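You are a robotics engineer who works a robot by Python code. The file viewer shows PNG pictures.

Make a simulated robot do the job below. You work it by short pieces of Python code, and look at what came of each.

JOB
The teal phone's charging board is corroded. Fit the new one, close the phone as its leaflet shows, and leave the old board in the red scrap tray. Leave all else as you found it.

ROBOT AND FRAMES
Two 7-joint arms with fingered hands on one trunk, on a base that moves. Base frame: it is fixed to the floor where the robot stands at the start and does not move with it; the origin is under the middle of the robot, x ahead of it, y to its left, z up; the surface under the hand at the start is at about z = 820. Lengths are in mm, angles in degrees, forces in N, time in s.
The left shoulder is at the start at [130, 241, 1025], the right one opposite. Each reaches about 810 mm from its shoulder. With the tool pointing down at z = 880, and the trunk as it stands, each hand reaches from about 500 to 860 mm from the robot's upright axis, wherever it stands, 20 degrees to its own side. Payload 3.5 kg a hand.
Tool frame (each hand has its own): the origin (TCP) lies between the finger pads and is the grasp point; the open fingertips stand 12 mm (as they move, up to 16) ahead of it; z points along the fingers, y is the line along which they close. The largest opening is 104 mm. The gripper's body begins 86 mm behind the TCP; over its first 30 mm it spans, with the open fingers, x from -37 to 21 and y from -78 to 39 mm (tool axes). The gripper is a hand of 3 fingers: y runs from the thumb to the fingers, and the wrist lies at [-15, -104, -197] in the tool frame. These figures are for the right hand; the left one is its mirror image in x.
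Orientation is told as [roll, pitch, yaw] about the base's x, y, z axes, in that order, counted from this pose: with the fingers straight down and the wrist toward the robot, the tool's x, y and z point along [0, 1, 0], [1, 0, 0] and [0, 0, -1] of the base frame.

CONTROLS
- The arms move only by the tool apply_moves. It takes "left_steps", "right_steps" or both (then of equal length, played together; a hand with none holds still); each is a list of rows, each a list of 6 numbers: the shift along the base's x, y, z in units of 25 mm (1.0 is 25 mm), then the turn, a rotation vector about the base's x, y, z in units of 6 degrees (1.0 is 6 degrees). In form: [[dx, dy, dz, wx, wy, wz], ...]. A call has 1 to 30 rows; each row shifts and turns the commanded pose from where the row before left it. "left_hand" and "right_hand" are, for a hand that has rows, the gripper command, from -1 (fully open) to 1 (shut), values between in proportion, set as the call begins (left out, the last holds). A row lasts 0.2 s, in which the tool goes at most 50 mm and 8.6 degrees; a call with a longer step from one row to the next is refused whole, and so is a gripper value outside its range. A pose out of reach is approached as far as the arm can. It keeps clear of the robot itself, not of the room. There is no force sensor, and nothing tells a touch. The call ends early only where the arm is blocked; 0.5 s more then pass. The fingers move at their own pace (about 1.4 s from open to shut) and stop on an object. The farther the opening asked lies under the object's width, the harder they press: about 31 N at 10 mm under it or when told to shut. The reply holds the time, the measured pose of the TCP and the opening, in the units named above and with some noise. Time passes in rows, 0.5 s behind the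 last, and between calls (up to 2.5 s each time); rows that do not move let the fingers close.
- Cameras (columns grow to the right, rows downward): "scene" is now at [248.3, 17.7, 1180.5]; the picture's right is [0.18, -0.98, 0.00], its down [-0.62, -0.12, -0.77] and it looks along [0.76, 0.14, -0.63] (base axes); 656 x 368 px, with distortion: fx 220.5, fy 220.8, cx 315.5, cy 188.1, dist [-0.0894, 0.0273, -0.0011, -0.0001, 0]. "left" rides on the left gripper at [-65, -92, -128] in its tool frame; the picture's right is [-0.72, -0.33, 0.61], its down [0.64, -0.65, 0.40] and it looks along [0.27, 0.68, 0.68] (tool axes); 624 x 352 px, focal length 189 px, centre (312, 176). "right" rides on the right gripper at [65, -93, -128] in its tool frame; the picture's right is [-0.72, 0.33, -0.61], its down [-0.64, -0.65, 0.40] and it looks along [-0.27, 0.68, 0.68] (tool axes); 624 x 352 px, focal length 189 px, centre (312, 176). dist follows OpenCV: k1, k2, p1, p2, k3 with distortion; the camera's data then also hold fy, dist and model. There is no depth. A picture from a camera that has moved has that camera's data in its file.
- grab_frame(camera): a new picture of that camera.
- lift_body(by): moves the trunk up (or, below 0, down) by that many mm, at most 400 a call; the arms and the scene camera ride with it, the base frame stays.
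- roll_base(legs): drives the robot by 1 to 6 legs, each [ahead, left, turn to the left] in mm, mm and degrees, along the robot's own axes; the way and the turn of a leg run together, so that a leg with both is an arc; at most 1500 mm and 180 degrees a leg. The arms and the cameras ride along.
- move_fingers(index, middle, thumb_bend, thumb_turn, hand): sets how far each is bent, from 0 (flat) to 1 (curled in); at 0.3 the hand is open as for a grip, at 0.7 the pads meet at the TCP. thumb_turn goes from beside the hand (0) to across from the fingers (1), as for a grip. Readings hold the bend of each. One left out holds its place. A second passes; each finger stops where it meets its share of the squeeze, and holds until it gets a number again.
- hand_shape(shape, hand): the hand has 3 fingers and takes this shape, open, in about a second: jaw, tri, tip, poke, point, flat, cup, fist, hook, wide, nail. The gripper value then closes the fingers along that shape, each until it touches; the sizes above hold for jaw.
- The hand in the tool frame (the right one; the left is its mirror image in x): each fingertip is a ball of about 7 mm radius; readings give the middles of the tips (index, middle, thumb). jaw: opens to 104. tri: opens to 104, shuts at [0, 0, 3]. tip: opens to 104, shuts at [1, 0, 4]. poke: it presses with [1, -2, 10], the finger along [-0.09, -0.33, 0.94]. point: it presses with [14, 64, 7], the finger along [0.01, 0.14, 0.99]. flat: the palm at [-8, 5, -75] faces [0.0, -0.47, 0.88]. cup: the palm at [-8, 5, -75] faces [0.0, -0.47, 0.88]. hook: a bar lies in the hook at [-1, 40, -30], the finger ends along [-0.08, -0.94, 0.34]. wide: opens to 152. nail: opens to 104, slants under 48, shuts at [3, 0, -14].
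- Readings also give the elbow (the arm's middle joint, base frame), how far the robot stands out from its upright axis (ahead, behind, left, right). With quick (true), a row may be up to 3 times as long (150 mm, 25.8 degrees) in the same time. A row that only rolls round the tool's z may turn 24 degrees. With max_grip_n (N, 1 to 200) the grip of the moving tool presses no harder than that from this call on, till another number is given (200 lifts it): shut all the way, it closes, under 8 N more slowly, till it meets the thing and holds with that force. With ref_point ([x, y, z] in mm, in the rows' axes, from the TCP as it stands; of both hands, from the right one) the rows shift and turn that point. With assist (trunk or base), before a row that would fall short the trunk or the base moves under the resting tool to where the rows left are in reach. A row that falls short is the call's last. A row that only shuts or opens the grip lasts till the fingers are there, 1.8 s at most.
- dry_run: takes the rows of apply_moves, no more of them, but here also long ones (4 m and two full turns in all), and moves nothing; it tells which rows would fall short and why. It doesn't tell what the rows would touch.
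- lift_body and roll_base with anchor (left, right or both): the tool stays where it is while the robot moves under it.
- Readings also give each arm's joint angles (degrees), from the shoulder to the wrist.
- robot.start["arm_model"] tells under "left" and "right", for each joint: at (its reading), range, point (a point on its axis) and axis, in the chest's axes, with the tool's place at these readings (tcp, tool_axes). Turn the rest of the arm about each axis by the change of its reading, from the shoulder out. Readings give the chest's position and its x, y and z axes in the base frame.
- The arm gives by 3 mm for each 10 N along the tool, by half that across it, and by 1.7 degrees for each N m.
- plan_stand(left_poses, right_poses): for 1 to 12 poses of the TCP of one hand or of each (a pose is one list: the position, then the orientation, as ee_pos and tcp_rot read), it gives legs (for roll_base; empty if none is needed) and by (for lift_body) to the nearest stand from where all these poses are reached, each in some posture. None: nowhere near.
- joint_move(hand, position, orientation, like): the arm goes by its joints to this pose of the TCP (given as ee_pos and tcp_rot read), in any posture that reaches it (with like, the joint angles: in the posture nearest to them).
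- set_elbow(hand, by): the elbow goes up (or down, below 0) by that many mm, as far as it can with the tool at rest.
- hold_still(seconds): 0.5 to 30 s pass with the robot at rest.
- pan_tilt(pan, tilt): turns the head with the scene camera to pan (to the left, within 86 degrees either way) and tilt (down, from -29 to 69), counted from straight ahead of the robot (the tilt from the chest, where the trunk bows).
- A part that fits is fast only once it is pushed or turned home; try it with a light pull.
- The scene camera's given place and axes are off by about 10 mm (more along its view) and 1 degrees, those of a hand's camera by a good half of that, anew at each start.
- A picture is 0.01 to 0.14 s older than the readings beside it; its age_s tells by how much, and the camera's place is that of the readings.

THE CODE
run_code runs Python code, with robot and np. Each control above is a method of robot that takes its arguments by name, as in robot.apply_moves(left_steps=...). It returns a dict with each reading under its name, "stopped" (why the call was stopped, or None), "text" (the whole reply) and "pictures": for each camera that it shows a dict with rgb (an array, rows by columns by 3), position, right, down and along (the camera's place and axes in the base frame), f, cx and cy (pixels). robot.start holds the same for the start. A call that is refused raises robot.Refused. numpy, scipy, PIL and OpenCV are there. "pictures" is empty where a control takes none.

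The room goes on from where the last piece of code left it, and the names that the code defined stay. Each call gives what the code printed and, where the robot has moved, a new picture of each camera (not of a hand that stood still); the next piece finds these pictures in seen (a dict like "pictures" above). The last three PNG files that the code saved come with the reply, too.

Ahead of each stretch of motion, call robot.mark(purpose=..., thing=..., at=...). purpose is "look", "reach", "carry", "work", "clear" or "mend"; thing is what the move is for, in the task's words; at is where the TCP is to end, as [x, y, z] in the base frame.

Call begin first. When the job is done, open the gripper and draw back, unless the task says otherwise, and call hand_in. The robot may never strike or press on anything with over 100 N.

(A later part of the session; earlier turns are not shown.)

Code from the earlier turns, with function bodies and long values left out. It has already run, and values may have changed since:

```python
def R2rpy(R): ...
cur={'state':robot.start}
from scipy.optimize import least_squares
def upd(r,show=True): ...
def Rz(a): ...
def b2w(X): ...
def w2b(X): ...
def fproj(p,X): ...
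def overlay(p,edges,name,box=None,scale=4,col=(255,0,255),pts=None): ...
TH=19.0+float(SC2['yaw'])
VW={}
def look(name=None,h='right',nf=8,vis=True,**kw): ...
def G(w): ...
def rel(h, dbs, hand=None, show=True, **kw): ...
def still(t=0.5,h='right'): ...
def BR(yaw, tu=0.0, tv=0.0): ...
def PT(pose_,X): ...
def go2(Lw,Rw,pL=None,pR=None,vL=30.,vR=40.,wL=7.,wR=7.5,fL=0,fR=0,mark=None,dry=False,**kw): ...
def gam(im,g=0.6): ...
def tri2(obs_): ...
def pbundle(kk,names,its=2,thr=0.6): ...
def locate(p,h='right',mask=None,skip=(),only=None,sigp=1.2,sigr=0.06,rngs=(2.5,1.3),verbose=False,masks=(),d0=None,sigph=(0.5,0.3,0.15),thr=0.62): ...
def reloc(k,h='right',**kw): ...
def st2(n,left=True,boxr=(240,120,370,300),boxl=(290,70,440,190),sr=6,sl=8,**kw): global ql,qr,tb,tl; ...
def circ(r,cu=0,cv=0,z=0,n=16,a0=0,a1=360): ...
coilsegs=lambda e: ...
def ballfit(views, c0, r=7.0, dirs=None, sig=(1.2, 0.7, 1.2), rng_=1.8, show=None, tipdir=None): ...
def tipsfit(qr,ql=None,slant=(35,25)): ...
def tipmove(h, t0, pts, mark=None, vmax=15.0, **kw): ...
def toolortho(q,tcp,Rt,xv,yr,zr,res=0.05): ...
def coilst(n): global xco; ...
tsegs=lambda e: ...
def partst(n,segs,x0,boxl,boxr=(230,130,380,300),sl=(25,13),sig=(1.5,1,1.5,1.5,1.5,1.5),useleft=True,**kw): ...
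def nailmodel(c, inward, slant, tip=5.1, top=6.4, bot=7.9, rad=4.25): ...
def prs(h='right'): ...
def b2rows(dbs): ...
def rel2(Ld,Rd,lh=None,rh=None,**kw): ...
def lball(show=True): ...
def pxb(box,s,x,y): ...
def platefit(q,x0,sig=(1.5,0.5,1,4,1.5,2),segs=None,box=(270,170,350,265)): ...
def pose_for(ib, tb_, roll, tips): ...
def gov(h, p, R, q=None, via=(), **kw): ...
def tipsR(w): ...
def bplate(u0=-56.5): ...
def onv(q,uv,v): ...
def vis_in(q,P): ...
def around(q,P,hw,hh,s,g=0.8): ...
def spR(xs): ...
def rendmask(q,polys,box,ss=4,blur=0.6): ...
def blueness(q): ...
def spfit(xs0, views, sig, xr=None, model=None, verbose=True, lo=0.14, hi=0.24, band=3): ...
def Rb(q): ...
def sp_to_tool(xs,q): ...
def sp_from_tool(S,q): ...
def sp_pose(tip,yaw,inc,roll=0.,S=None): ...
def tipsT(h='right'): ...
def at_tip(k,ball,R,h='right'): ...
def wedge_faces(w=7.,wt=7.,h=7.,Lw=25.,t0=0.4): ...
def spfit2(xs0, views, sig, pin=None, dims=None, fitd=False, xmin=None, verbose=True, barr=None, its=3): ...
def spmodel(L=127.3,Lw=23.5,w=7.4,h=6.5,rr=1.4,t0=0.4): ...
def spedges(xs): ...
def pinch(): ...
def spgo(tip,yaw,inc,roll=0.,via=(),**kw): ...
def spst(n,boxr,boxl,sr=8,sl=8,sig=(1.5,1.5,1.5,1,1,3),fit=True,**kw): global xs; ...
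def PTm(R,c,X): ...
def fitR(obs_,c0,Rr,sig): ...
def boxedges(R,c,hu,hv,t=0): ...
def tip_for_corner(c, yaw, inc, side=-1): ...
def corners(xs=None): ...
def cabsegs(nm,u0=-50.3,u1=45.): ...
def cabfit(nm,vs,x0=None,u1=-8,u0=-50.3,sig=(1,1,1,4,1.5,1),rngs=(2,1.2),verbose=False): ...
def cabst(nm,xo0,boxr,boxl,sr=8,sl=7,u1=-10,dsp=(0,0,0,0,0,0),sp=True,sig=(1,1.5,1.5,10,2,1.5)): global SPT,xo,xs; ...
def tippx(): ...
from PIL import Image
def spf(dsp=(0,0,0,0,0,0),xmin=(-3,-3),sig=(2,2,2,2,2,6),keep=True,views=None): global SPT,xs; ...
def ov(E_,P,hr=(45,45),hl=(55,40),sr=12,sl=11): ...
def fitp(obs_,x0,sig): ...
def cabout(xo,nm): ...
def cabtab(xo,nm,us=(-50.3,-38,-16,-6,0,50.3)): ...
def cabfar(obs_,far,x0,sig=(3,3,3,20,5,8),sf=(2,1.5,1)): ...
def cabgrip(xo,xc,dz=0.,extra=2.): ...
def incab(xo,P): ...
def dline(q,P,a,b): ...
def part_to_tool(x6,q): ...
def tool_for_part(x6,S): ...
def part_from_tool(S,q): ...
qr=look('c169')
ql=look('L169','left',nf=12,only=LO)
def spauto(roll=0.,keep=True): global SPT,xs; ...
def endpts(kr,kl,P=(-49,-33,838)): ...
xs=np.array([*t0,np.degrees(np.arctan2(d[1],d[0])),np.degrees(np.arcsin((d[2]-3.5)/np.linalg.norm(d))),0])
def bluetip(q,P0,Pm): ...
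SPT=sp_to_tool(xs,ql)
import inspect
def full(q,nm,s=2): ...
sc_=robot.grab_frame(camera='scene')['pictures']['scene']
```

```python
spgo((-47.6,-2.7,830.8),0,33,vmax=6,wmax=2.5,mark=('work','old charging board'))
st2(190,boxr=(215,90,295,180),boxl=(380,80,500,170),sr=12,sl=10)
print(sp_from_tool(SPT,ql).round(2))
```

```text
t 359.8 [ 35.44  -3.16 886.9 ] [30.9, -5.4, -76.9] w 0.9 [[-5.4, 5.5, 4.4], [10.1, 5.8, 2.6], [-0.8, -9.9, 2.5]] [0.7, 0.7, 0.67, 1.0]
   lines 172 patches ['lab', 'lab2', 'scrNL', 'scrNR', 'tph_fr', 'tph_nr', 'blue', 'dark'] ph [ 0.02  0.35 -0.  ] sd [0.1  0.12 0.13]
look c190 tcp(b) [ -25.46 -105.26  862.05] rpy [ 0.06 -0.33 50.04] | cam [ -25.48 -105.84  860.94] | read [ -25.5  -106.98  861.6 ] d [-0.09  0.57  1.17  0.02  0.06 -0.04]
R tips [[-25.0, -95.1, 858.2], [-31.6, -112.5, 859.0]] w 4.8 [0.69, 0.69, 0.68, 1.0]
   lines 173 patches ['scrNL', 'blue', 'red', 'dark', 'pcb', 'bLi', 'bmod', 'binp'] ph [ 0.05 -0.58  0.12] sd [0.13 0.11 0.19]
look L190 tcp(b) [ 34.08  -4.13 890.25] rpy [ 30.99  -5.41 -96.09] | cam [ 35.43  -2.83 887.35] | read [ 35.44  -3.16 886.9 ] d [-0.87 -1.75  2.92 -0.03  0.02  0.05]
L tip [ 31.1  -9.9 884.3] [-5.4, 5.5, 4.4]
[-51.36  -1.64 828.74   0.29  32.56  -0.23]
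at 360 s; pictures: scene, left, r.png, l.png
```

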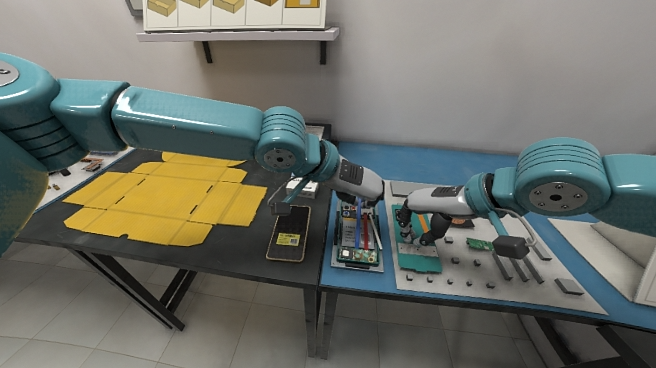

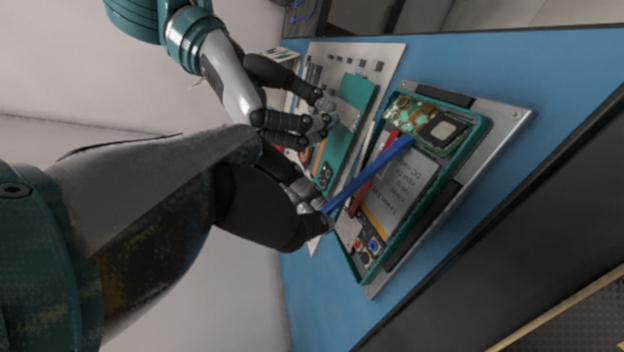

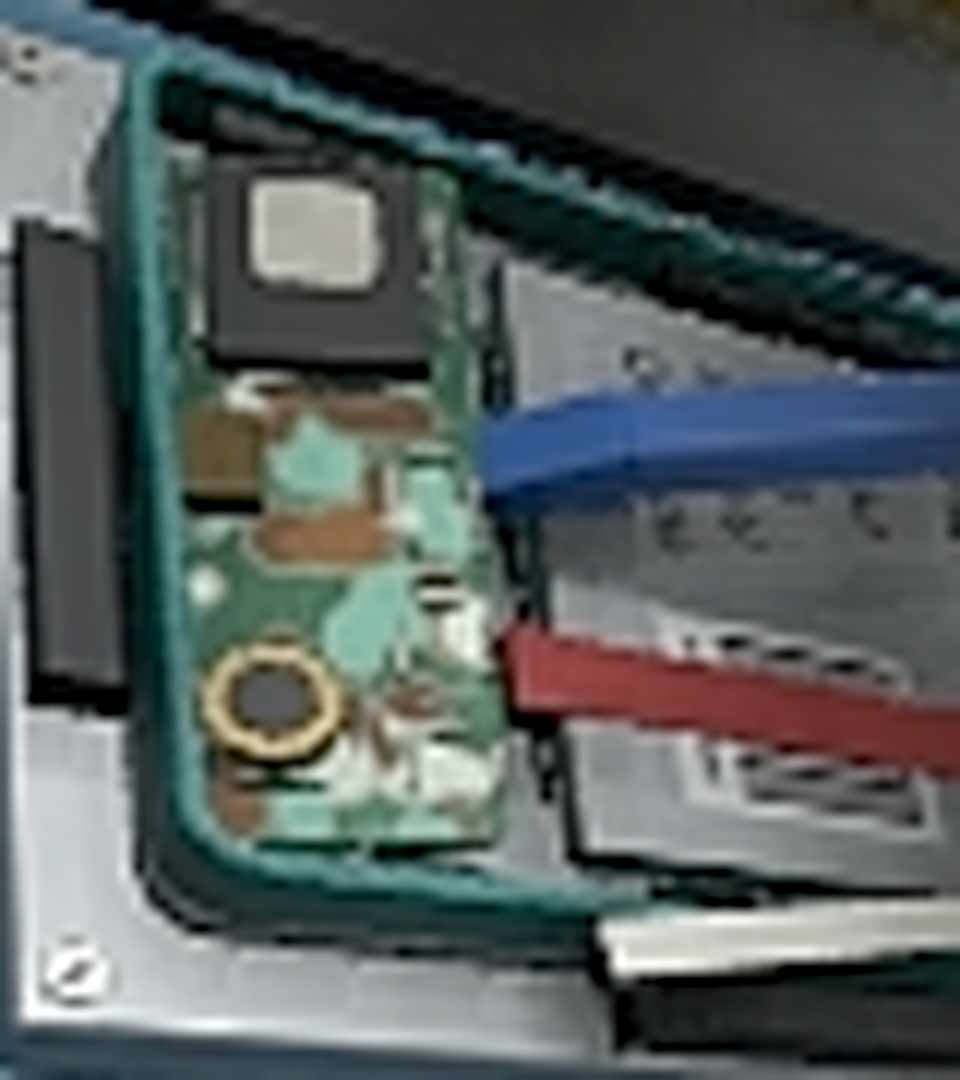

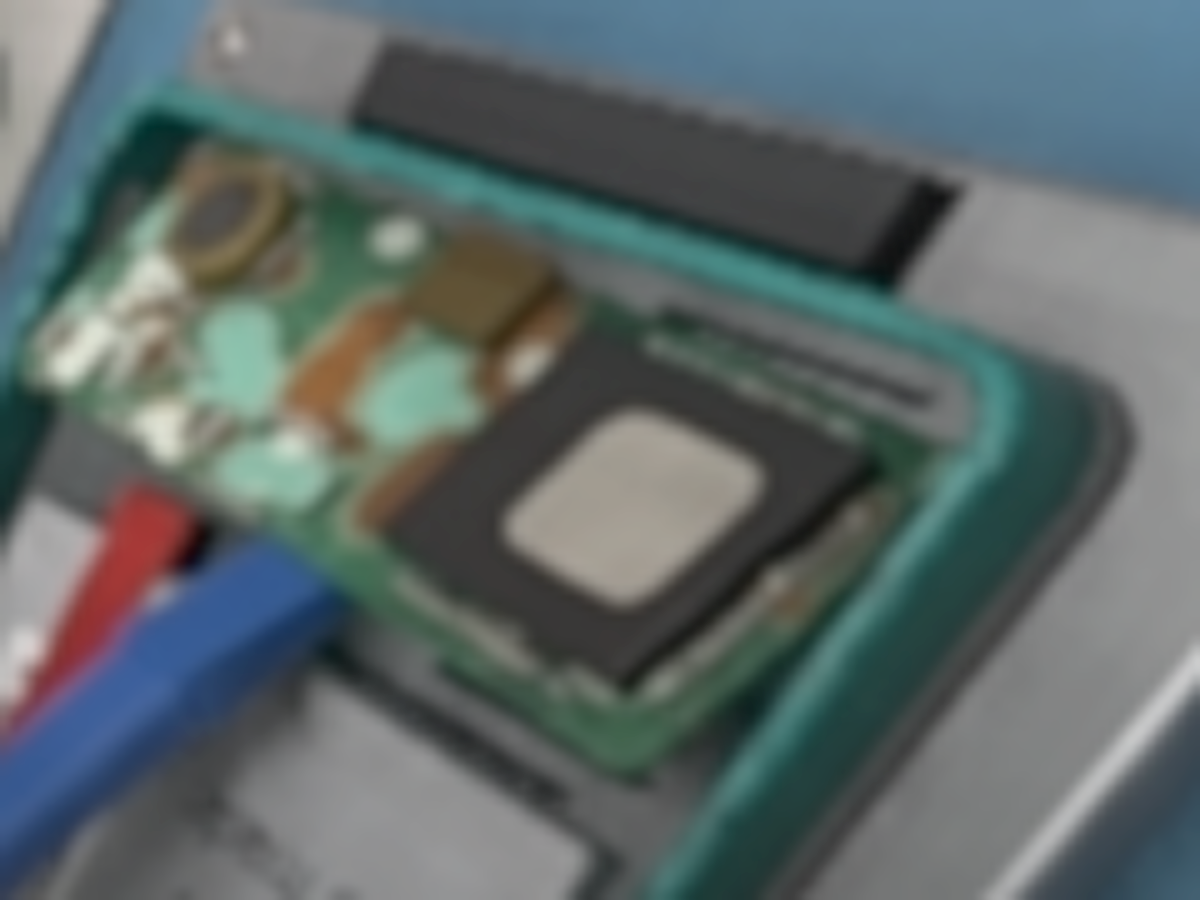

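```python
from scipy.ndimage import map_coordinates, gaussian_filter
OB0=np.array([-57.1,-4.15,833.5,0,0,0])   # seated pose of the charging board (centre of top face)
def samp(q,Xw,sg=0.7):
    key='_g%.1f'%sg
    if key not in q: q[key]=gaussian_filter(np.asarray(q['rgb'],np.float32),(sg,sg,0))
    uv=fproj(q,Xw);return np.stack([map_coordinates(q[key][...,c],[uv[:,1],uv[:,0]],order=1,mode='nearest') for c in range(3)],1)
def grid(u0,u1,v0,v1,z,d=0.8): 
    U,V=np.meshgrid(np.arange(u0,u1+1e-6,d),np.arange(v0,v1+1e-6,d));return np.stack([U.ravel(),V.ravel(),np.full(U.size,z)],1)
gb=grid(-66,-45.5,-37,4,833.5)
gb=gb[(np.hypot(gb[:,0]+61,gb[:,1]+28.3)>8)&~((gb[:,0]<-58)&(gb[:,1]>-11))]
gs=grid(-64.5,-48.8,7,27,837.1);gm=grid(-66,-56,-33.3,-23.3,837.1);gm=gm[np.hypot(gm[:,0]+61,gm[:,1]+28.3)<4.8];gu=grid(-68,-61.5,-7.5,0.5,836.4)
OBP={'b':gb-OB0[:3],'s':gs-OB0[:3],'m':gm-OB0[:3],'u':gu-OB0[:3]}
def texfit(pairs,x0,keys_='bsmu',sig=(5,5,5,15,15,15),P=None,X0=None,sgs=(2.0,1.2,0.7),verbose=True):
    P=np.concatenate([OBP[k] for k in keys_]) if P is None else P;X0=OB0 if X0 is None else X0;x0=np.array(x0,float);xx=x0.copy()
    for sg in sgs:
        refs=[samp(a,PT(X0,P),sg) for a,b in pairs]
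        def f(v):
            out=[]
            for (a,b),r_ in zip(pairs,refs):
                s_=samp(b,PT(v,P),sg);g_=(s_.mean(0)+1)/(r_.mean(0)+1);out.append(((s_/g_-r_)/12).ravel())
            return np.concatenate(out+[(v-x0)/np.array(sig)*3])
        s=least_squares(f,xx,loss='soft_l1',diff_step=None,x_scale=[1,1,1,2,2,2],max_nfev=30);xx=s.x
    if verbose: print('texfit',xx.round(2),'cost',round(s.cost/len(s.fun),3))
    return xx,s.cost/len(s.fun)
def bedges(xx,riders=True):
    E=[]
    def box(u0,u1,v0,v1,z):
        c=PT(xx,np.array([(u0,v0,z),(u1,v0,z),(u1,v1,z),(u0,v1,z)])-OB0[:3]);return [(c[i],c[(i+1)%4]) for i in range(4)]
    E+=box(-69,-45.2,-39.3,31,833.5)+box(-69,-61,-8,1,836.4)
    if riders:
        E+=box(-65,-48.3,6.3,27.6,837.1)
        c=PT(xx,np.array([(-61+5*np.cos(a),-28.3+5*np.sin(a),837.1) for a in np.linspace(0,2*np.pi,13)])-OB0[:3]);E+=[(c[i],c[i+1]) for i in range(12)]
    return E
best=None
for dz,p_ in ((1.5,-6),(3,-12),(3,0),(3,12),(1.5,6)):
    xx,c_=texfit([(VW['c189'],qr),(VW['L189'],ql)],OB0+[0,0,dz,0,p_,0])
    if best is None or c_<best[1]: best=(xx,c_)
xb=best[0];print(w2b(PT(xb,np.array([(-11.9,-35.2,0),(11.9,-35.2,0),(11.9,35.2,0),(-11.9,35.2,0)]))).round(1))
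ov(bedges(xb),xb[:3],hr=(40,45),hl=(60,45),sl=10)
```

```text
texfit [-59.12  -3.96 837.74  -0.15  -8.32  -0.17] cost 0.562
texfit [-58.97  -4.06 837.7   -0.13 -16.11  -0.68] cost 0.459
texfit [-59.39  -3.93 837.94  -0.14  -0.38  -0.02] cost 0.676
texfit [-59.42  -3.94 837.95   0.14   3.05   0.39] cost 0.74
texfit [-59.42  -3.92 837.92   0.13   2.65   0.12] cost 0.732
[[-70.8 -39.1 834.5]
 [-48.  -39.4 841.1]
 [-47.1  31.  840.9]
 [-70.   31.3 834.3]]
r.png (201, 84, 281, 174) 12
l.png (360, 74, 480, 164) 10
at 360 s; pictures: r.png, l.png
```

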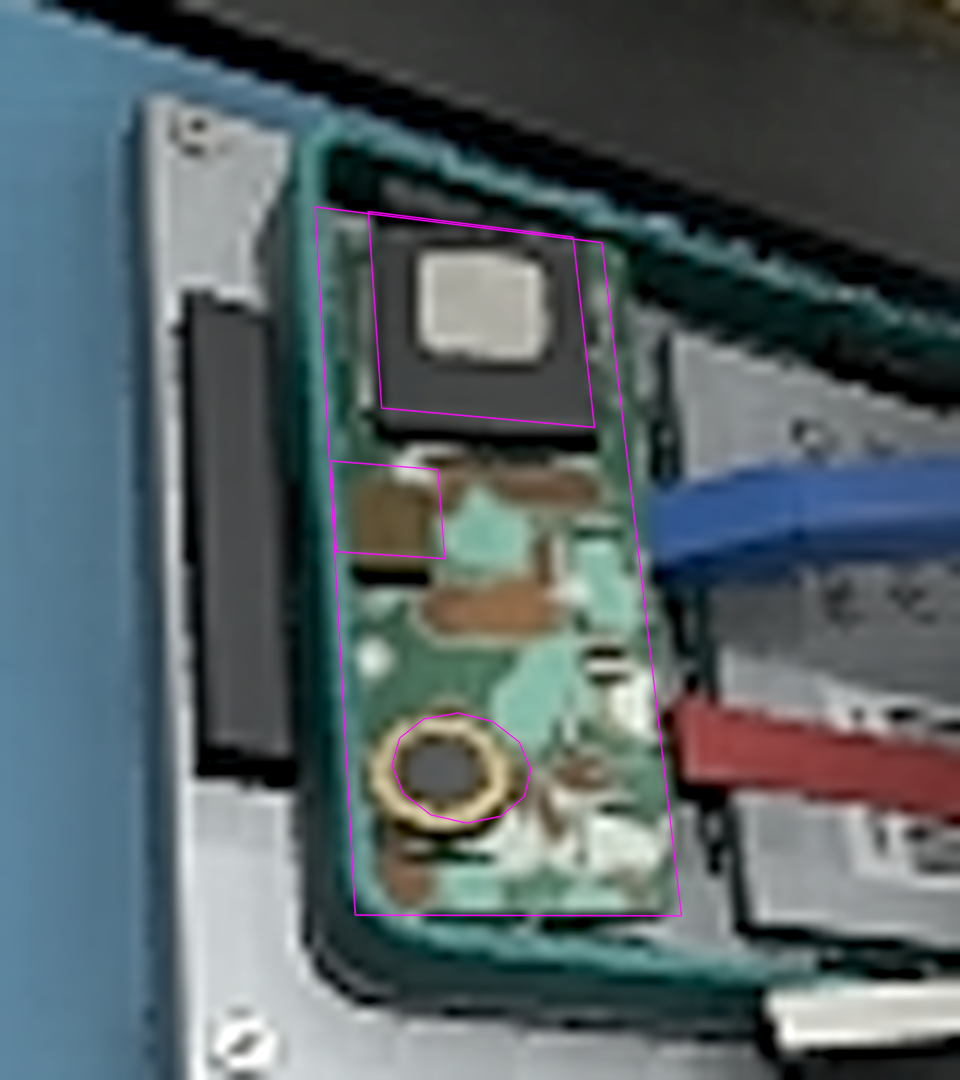

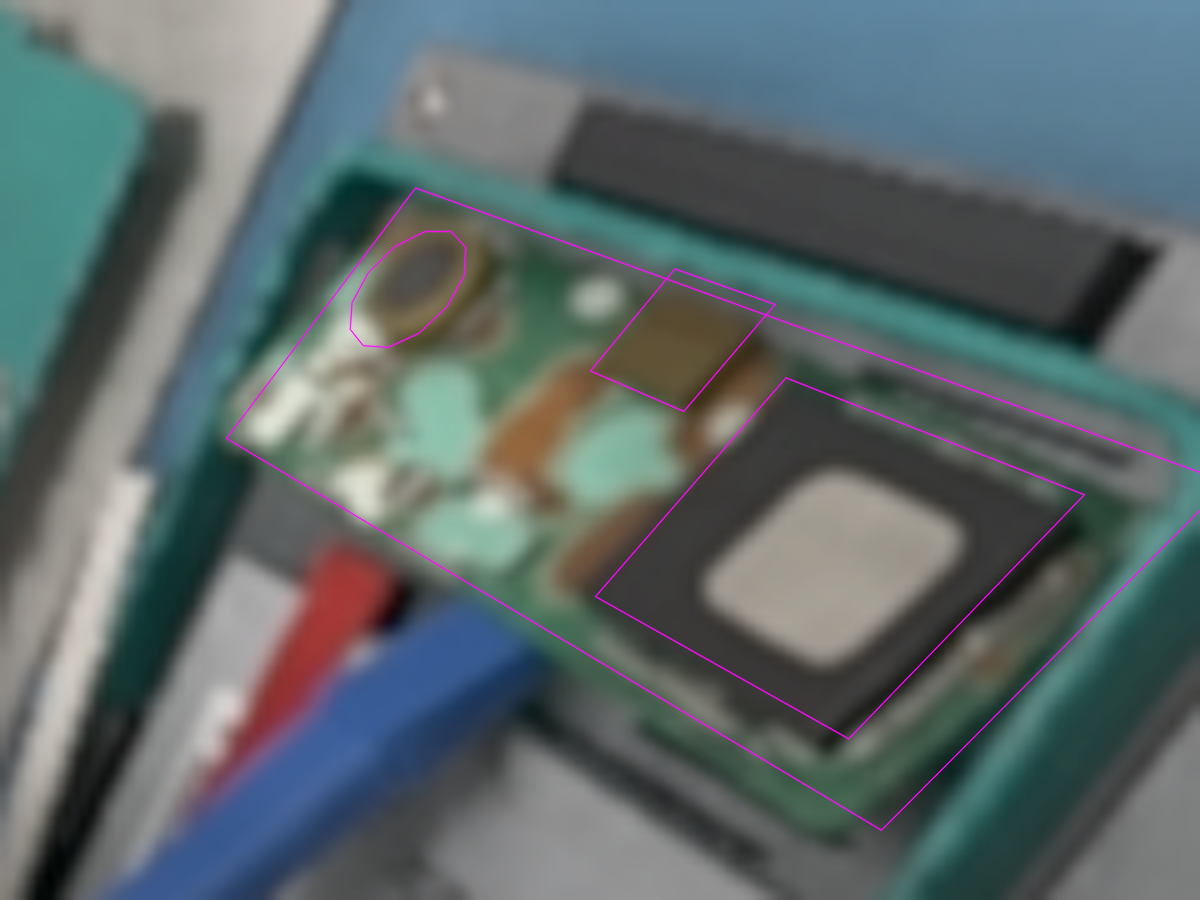

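```python
best=None
for du,dz,p_ in ((0,5,-22),(0,6,-28),(1,6,-25),(0,7,-35)):
    xx,c_=texfit([(VW['c189'],qr),(VW['L189'],ql)],OB0+[du,0,dz,0,p_,0])
    if best is None or c_<best[1]: best=(xx,c_)
xb=best[0]
for k in 'bs': texfit([(VW['c189'],qr),(VW['L189'],ql)],xb,k,sgs=(1.2,0.7))
print(w2b(PT(xb,np.array([(-11.9,-35.2,0),(11.9,-35.2,0),(11.9,35.2,0),(-11.9,35.2,0)]))).round(1))
ov(bedges(xb),xb[:3],hr=(40,45),hl=(60,45),sl=10)
a_=gam(overlay(VW['c189'],bedges(OB0),None,(201,84,281,174),8),0.8);b_=gam(overlay(VW['L189'],bedges(OB0),None,(360,74,480,164),8),0.8)
Image.fromarray(np.hstack([a_,b_])).save('a.png')
```

```text
texfit [-58.86  -4.14 837.65  -0.11 -19.62  -0.98] cost 0.421
texfit [-58.9   -4.16 837.66  -0.13 -20.38  -1.13] cost 0.408
texfit [-58.83  -4.14 837.61  -0.1  -20.67  -1.16] cost 0.408
texfit [-58.9   -4.16 837.66  -0.16 -20.91  -1.28] cost 0.396
texfit [-59.26  -4.2  837.74  -0.24 -20.97  -1.38] cost 0.392
texfit [-58.65  -4.19 837.55  -0.14 -20.85  -1.29] cost 0.05
[[-70.8 -39.1 833.5]
 [-48.6 -39.6 842. ]
 [-47.   30.8 841.8]
 [-69.2  31.3 833.3]]
r.png (201, 84, 281, 174) 12
l.png (360, 74, 480, 164) 10
at 360 s; pictures: r.png, l.png, a.png
```

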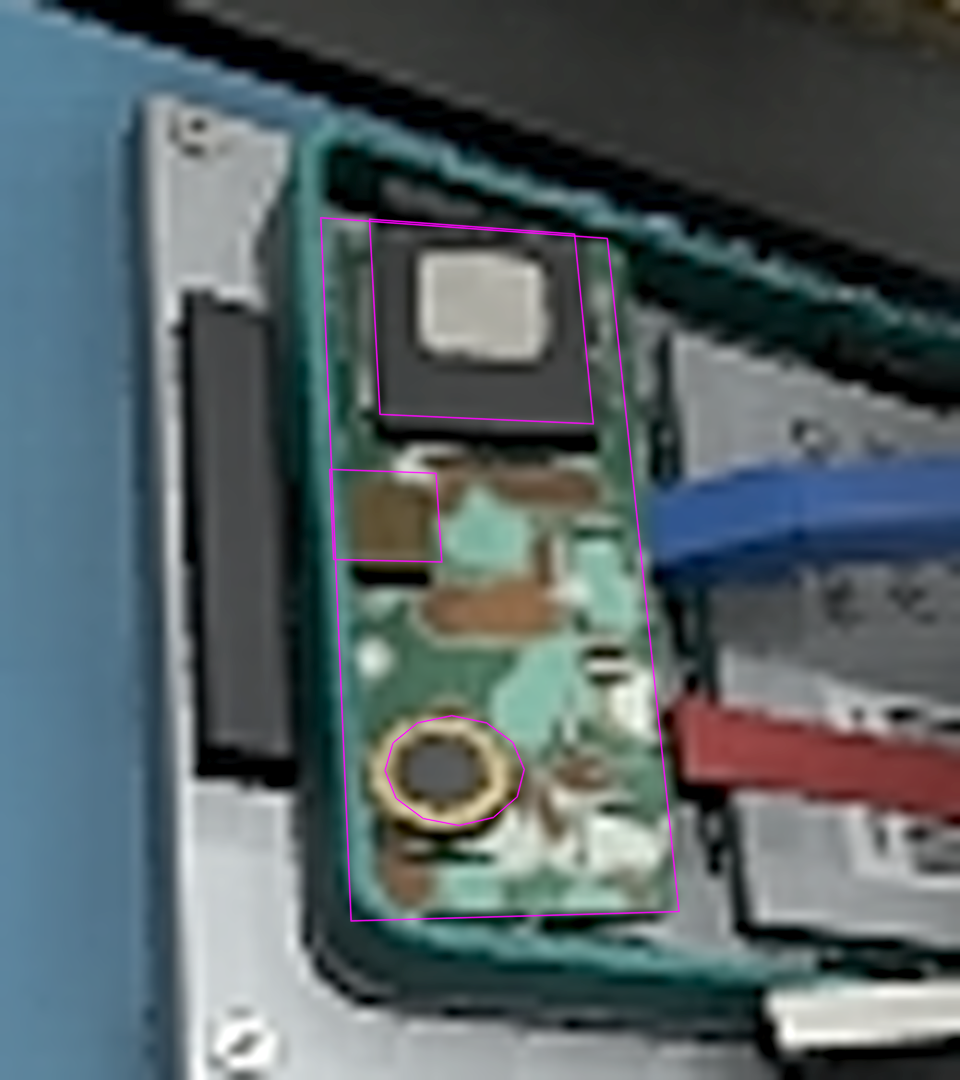

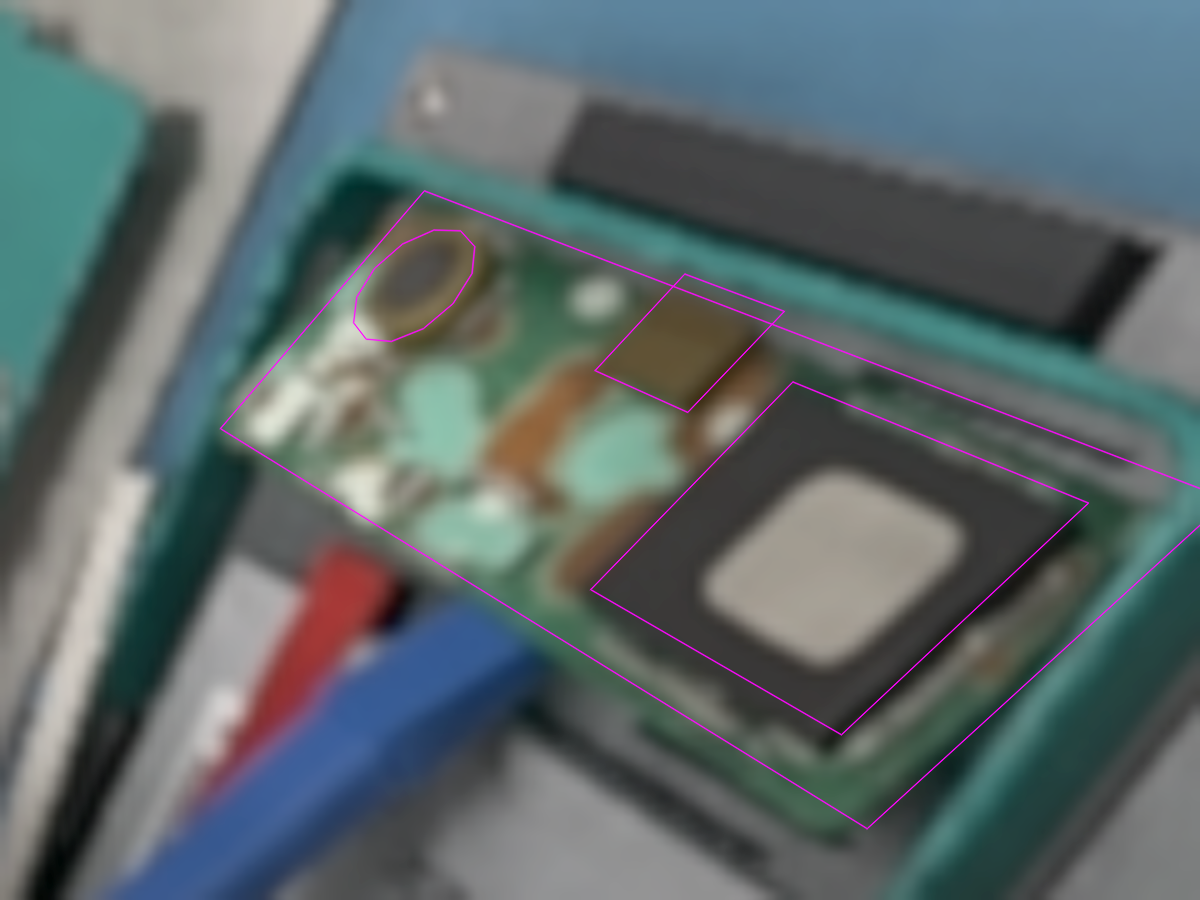

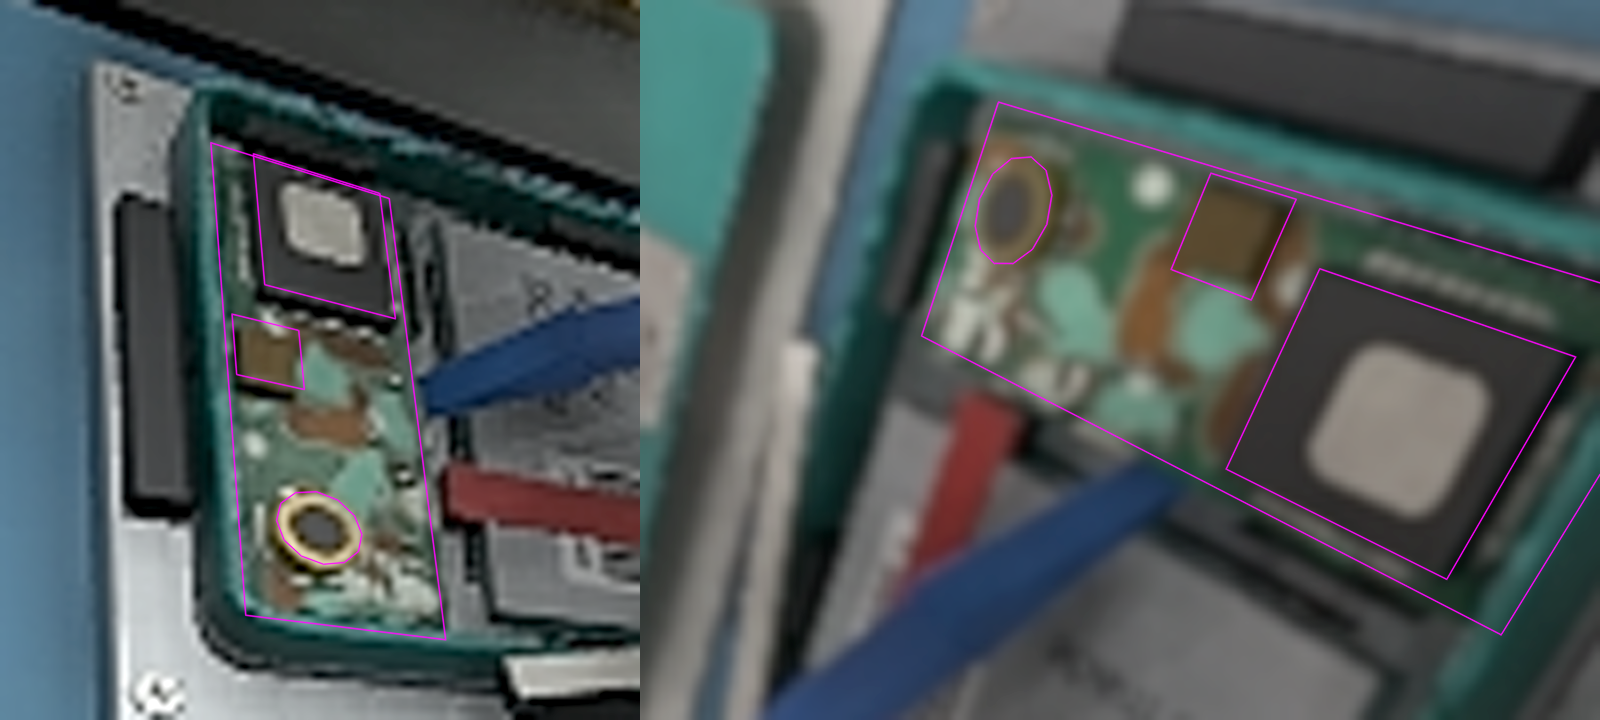

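```python
def texfit(pairs,x0,keys_='bsmu',sig=(5,5,5,15,15,15),P=None,X0=None,sgs=(2.0,1.2,0.7),verbose=True):
    P=np.concatenate([OBP[k] for k in keys_]) if P is None else P;X0=OB0 if X0 is None else X0;x0=np.array(x0,float);xx=x0.copy()
    for sg in sgs:
        refs=[samp(a,PT(X0,P),sg).astype(float) for a,b in pairs]
        def f(v):
            out=[]
            for (a,b),r_ in zip(pairs,refs):
                s_=samp(b,PT(v,P),sg).astype(float);g_=(s_.mean(0)+1)/(r_.mean(0)+1);out.append(((s_/g_-r_)/12).ravel())
            return np.concatenate(out+[(v-x0)/np.array(sig)*3])
        def J(v):
            st_=np.array([.1,.1,.1,.2,.4,.2]);return np.stack([(f(v+np.eye(6)[i]*st_[i])-f(v-np.eye(6)[i]*st_[i]))/(2*st_[i]) for i in range(6)],1)
        s=least_squares(f,xx,jac=J,loss='soft_l1',max_nfev=25);xx=s.x
    if verbose: print('texfit',xx.round(2),'cost',round(s.cost/len(s.fun),3))
    return xx,s.cost/len(s.fun)
def bcorn(xb): return w2b(PT(xb,np.array([(-11.9,-35.2,0),(11.9,-35.2,0),(11.9,35.2,0),(-11.9,35.2,0)]))).round(1)
xb,_=texfit([(VW['c189'],qr),(VW['L189'],ql)],xb)
for k in 'bs': texfit([(VW['c189'],qr),(VW['L189'],ql)],xb,k,sgs=(1.2,0.7))
print(bcorn(xb))
ov(bedges(xb),xb[:3],hr=(40,45),hl=(60,45),sl=10)
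```

```text
texfit [-59.05  -4.18 837.61  -0.3  -21.95  -2.51] cost 0.343
texfit [-58.92  -4.11 837.55  -0.49 -21.88  -2.89] cost 0.371
texfit [-59.21  -4.18 837.35   0.41 -21.1   -2.93] cost 0.047
[[-71.7 -38.9 833.3]
 [-49.6 -39.8 842.2]
 [-46.4  30.5 841.9]
 [-68.5  31.5 833. ]]
r.png (201, 84, 281, 174) 12
l.png (360, 73, 480, 163) 10
at 360 s; pictures: r.png, l.png
```

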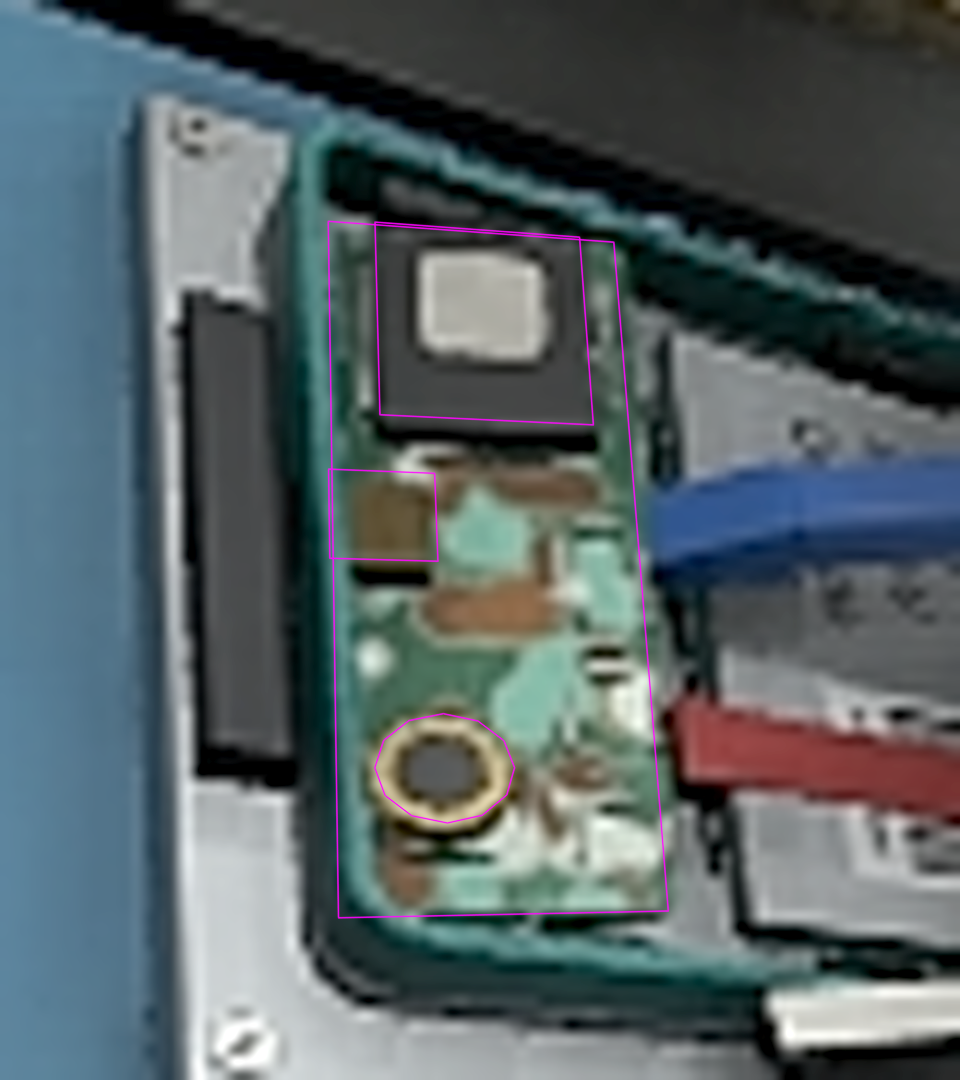

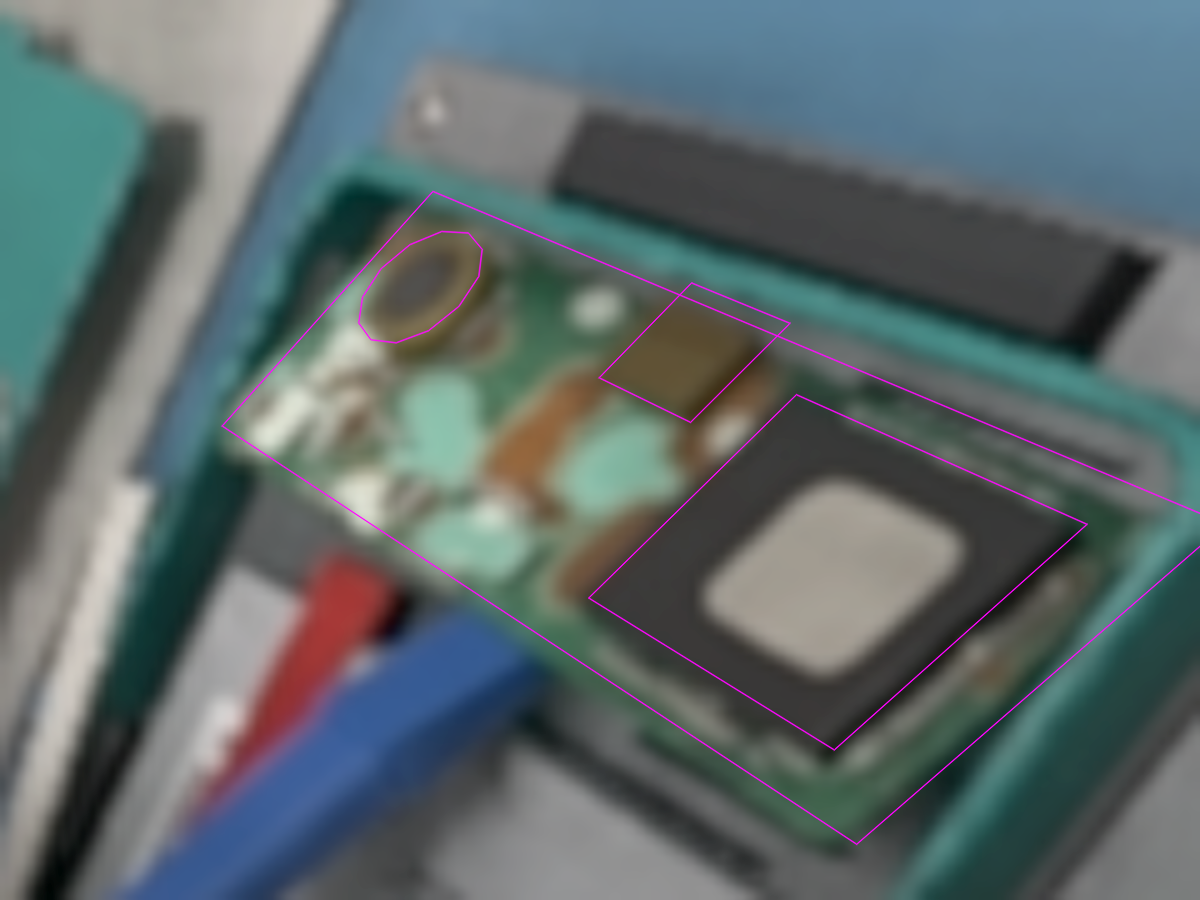

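```python
spf((3,-1,4.5,0,-3,0),xmin=(4,4),sig=(3,2,3,2,4,6),keep=False)
ov(spedges(xs),(-30,-3,845),hr=(60,40),hl=(70,55),sr=10,sl=8)
```

```text
pred    [-48.36  -2.64 833.24   0.29  29.56  -0.23]
spudger [-45.64  -6.44 836.27   4.15  30.97 -19.11] sd [0.05 0.07 0.09 0.12 0.1  1.02] cost 482
[[-45.99, -9.78, 837.25], [-45.29, -3.09, 835.28]]
r.png (210, 90, 330, 170) 10
l.png (323, 99, 463, 209) 8
at 360 s; pictures: r.png, l.png
```

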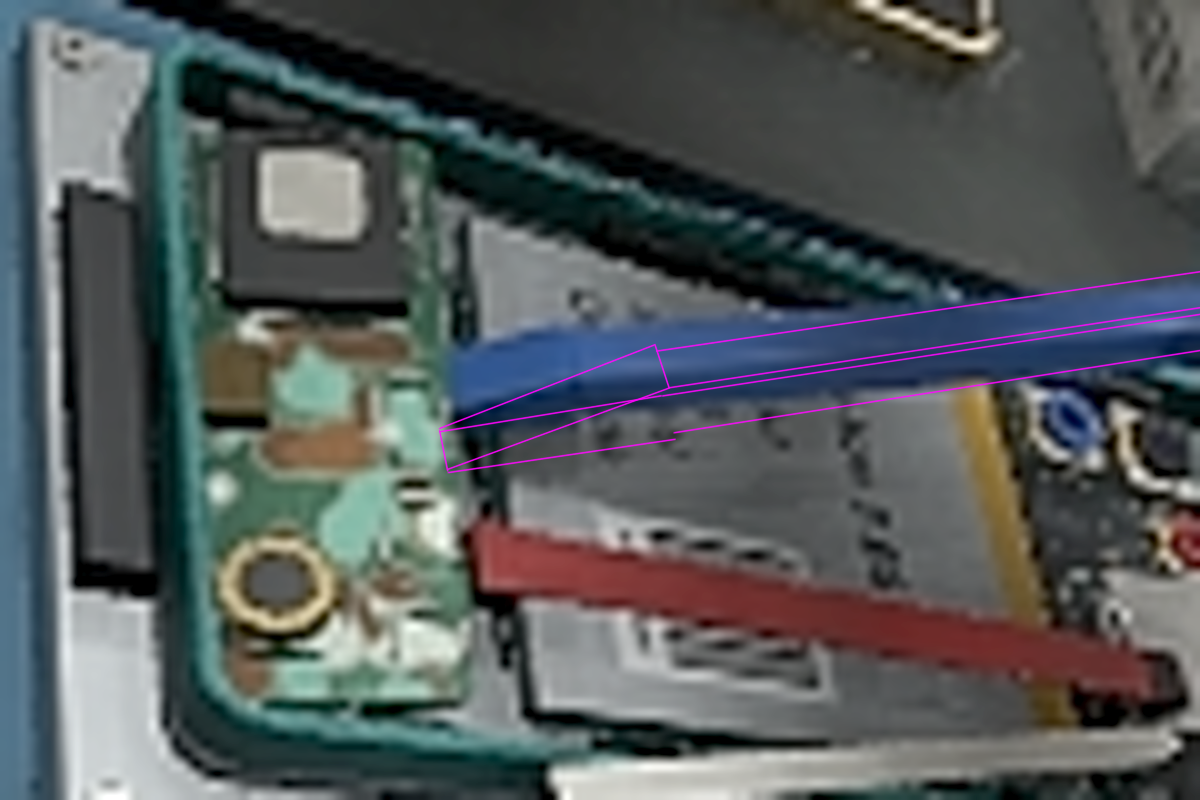

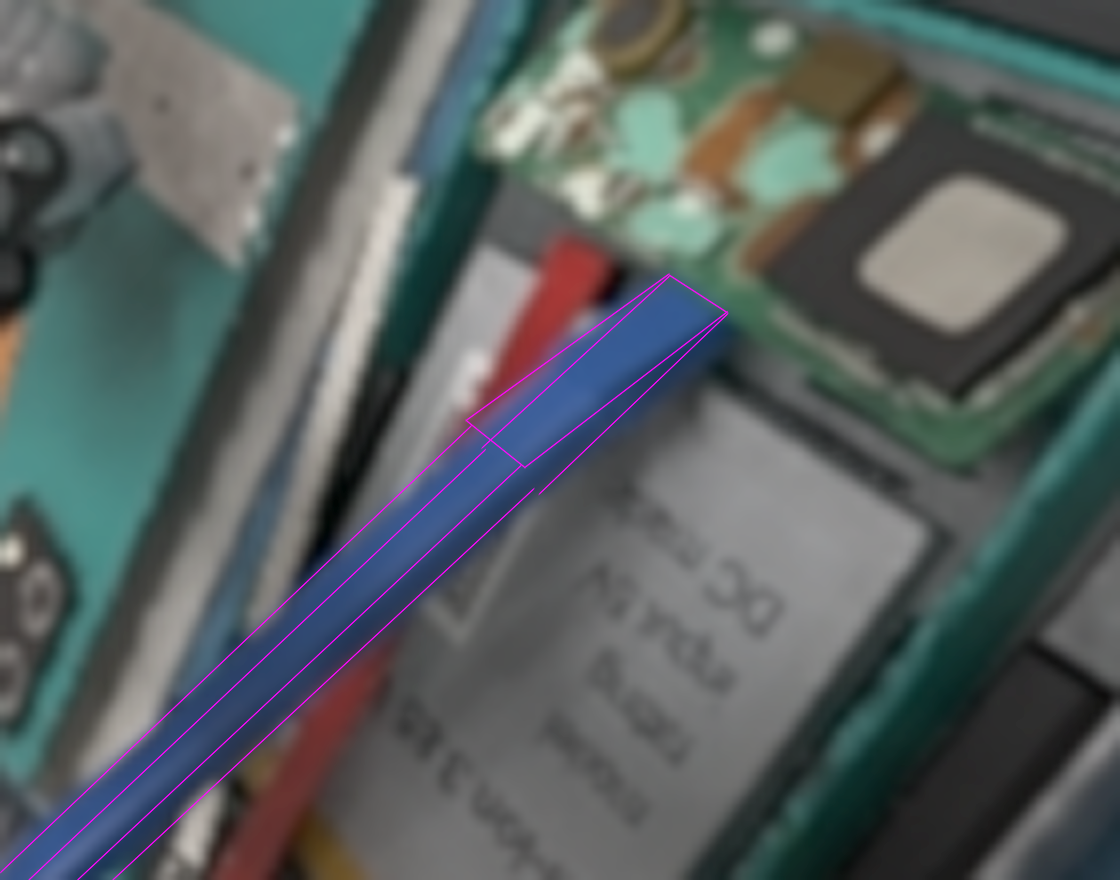

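```python
print(pinch())
xs=spfit2(np.array([-55.5,-2,832.4,0,28,0]),[qr,ql],(2,2,0.5,2,2,3),pin=(107.5,pinch(),np.array([2.5,3,1.5])),xmin=[13,11]);print(corners().tolist())
ov(spedges(xs),(-30,-3,845),hr=(60,40),hl=(70,55),sr=10,sl=8)
```

```text
[ 35.68  -2.41 886.57]
spudger [-56.55  -2.14 832.54   0.6   29.11   0.92] sd [0.31 0.1  0.27 0.1  0.11 1.41] cost 447
[[-56.49, -5.64, 832.49], [-56.62, 1.36, 832.59]]
r.png (210, 90, 330, 170) 10
l.png (323, 99, 463, 209) 8
at 360 s; pictures: r.png, l.png
```

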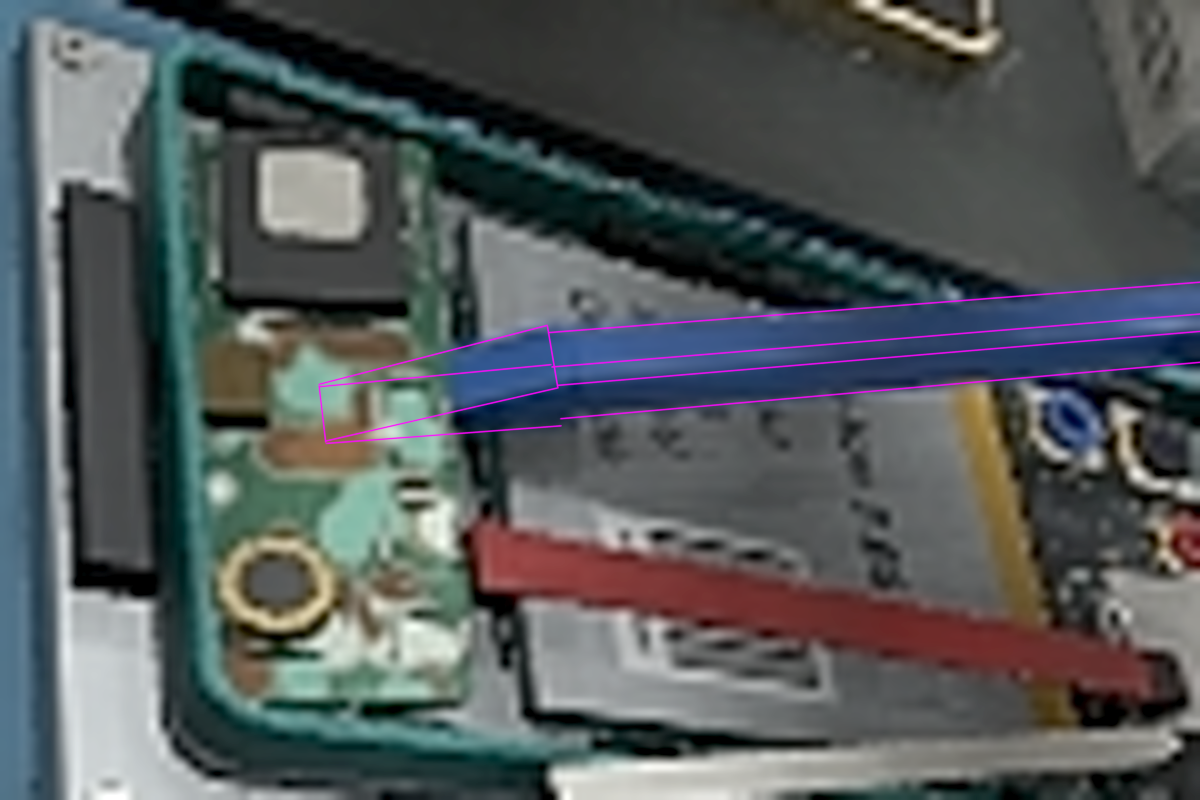

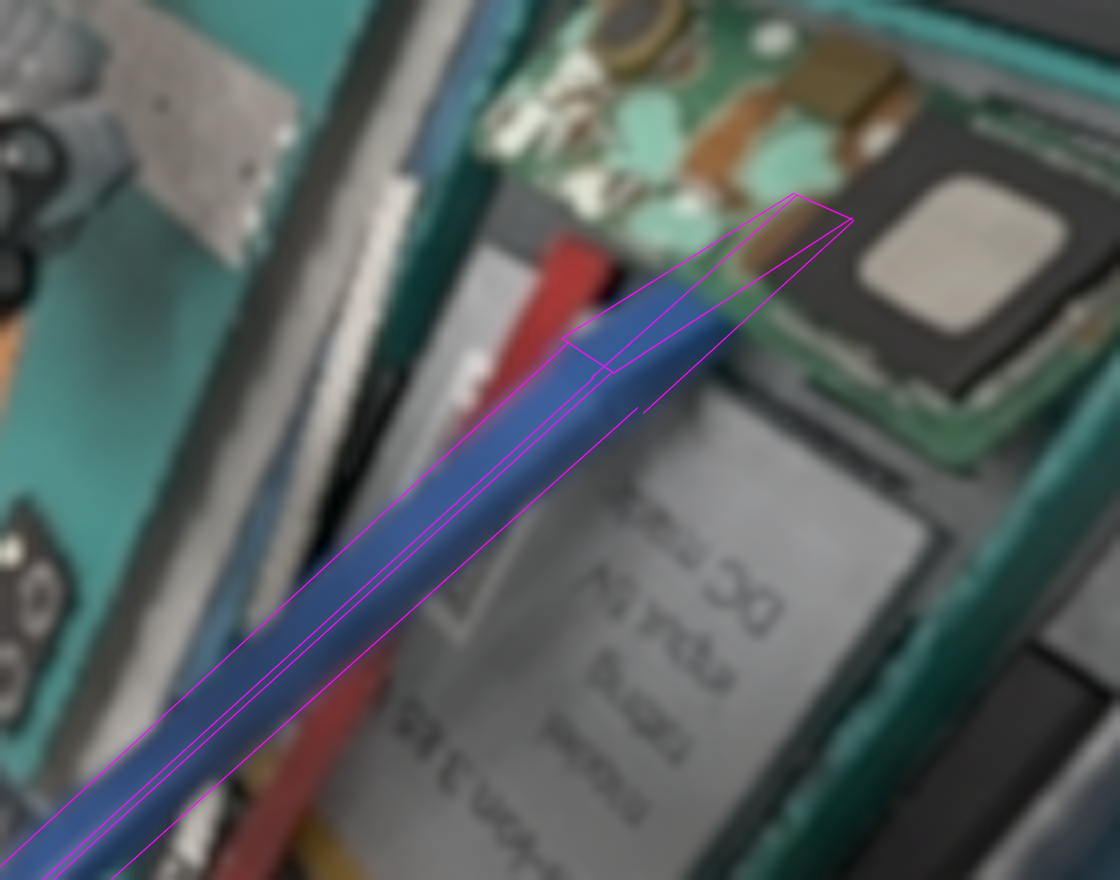

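```python
SPT=sp_to_tool(xs,ql)
Lw=[sp_pose((-62.5,-1.0,832.6),0,14)]
Rp=BR(60,12,5)
pk=np.array([1.6,0.3,3.4])
Rw=[(b2w(np.array([-50,-40,872.]))-Rp@pk,Rp),(b2w(np.array([-57,-2.5,857.]))-Rp@pk,Rp)]
go2(Lw,Rw,pL=(ql['tcp'],ql['Rt']),pR=(qr['tcp'],qr['Rt']),vL=7,wL=3,vR=25,dry=True)
print(w2b(Lw[0][0]),R2rpy(Rz(-TH)@Lw[0][1]))
```

```text
DRY: 7 every row is in reach
left fingertips at the last pose, as now bent (base frame): [[687.0, 174.0, 858.0], [701.0, 178.0, 863.0], [687.0, 190.0, 859.0]]
right fingertips at the last pose, as now bent (base frame): [[595.0, 157.0, 856.0], [611.0, 154.0, 860.0], [598.0, 139.0, 855.0]]
[ 40.01  -3.84 864.75] [ 15.95  -7.86 -95.28]
at 360 s; pictures: scene
```

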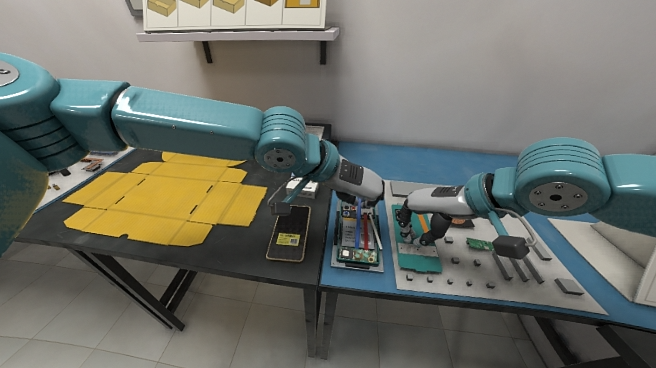

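```python
robot.mark(purpose='reach',thing='old charging board',at=[float(v) for v in Rw[-1][0]])
upd(robot.hand_shape(shape='poke',hand='right'),False);print(cur['state']['right_fingertips'])
pk=tipsT()[0]
Rw=[(b2w(np.array([-50,-40,872.]))-Rp@pk,Rp),(b2w(np.array([-57,-2.5,858.]))-Rp@pk,Rp)]
go2(Lw,Rw,pL=(ql['tcp'],ql['Rt']),pR=(qr['tcp'],qr['Rt']),vL=6,wL=2.5,vR=20,mark=('work','old charging board','left'))
st2(191)
xb,_=texfit([(VW['L189'],ql)],xb);print(bcorn(xb));xs=sp_from_tool(SPT,ql);print(xs.round(1))
ov(bedges(xb)+spedges(xs),xb[:3],hr=(70,70),hl=(70,55),sr=7,sl=8)
```

```text
[[-0.1, 13.8, 5.8], [-9.4, -3.7, -43.6], [35.6, 39.7, -30.7]]
t 363.5 stopped None
  left [689.0, 180.0, 862.4] [16.0, -8.3, -76.3] w 0.8 jaw q [117.3, 26.2, -100.6, 91.5, 113.1, -37.5, -41.6]
  right [593.1, 134.6, 860.2] [-7.9, -9.9, 79.5] w 0.2 poke q [116.9, 43.7, -97.4, 131.2, 61.0, -47.5, 37.0]
   lines 86 patches ['lab', 'lab2', 'scrNL', 'tph_nr'] ph [0.05 0.35 0.  ] sd [0.09 0.21 0.21]
look c191 tcp(b) [-65.37 -14.61 861.26] rpy [-7.94 -9.92 60.06] | cam [-65.24 -15.94 860.74] | read [-65.39 -14.66 860.2 ] d [-0.61  1.2   0.47  0.03 -0.01 -0.02]
R tips [[-58.6, -4.6, 857.8], [-81.4, 35.4, 892.7]] w 0.2 [0.61, 0.93, 0.0, 0.09]
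   lines 133 patches ['scrNL', 'blue', 'pcb', 'bLi', 'bmod', 'binp'] ph [ 0.01 -0.32  0.09] sd [0.15 0.12 0.21]
look L191 tcp(b) [ 39.98  -4.99 864.83] rpy [ 15.86  -8.1  -95.59] | cam [ 40.59  -2.44 863.76] | read [ 40.12  -3.42 862.4 ] d [ 0.24 -2.5   0.96 -0.04 -0.03 -0.02]
L tip [ 35.4 -10.8 860. ] [-5.4, 5.5, 4.4]
texfit [-57.29   6.1  848.5    4.48 -23.07  -5.42] cost 1.369
[[-70.4 -27.9 841.3]
 [-48.6 -30.  850.6]
 [-44.1  40.1 855.7]
 [-65.9  42.2 846.4]]
[-62.6  -1.7 832.9  -0.3  13.9  -0.2]
r.png (226, 135, 366, 275) 7
l.png (345, 70, 485, 180) 8
at 364 s; pictures: scene, right, left, r.png, l.png
```

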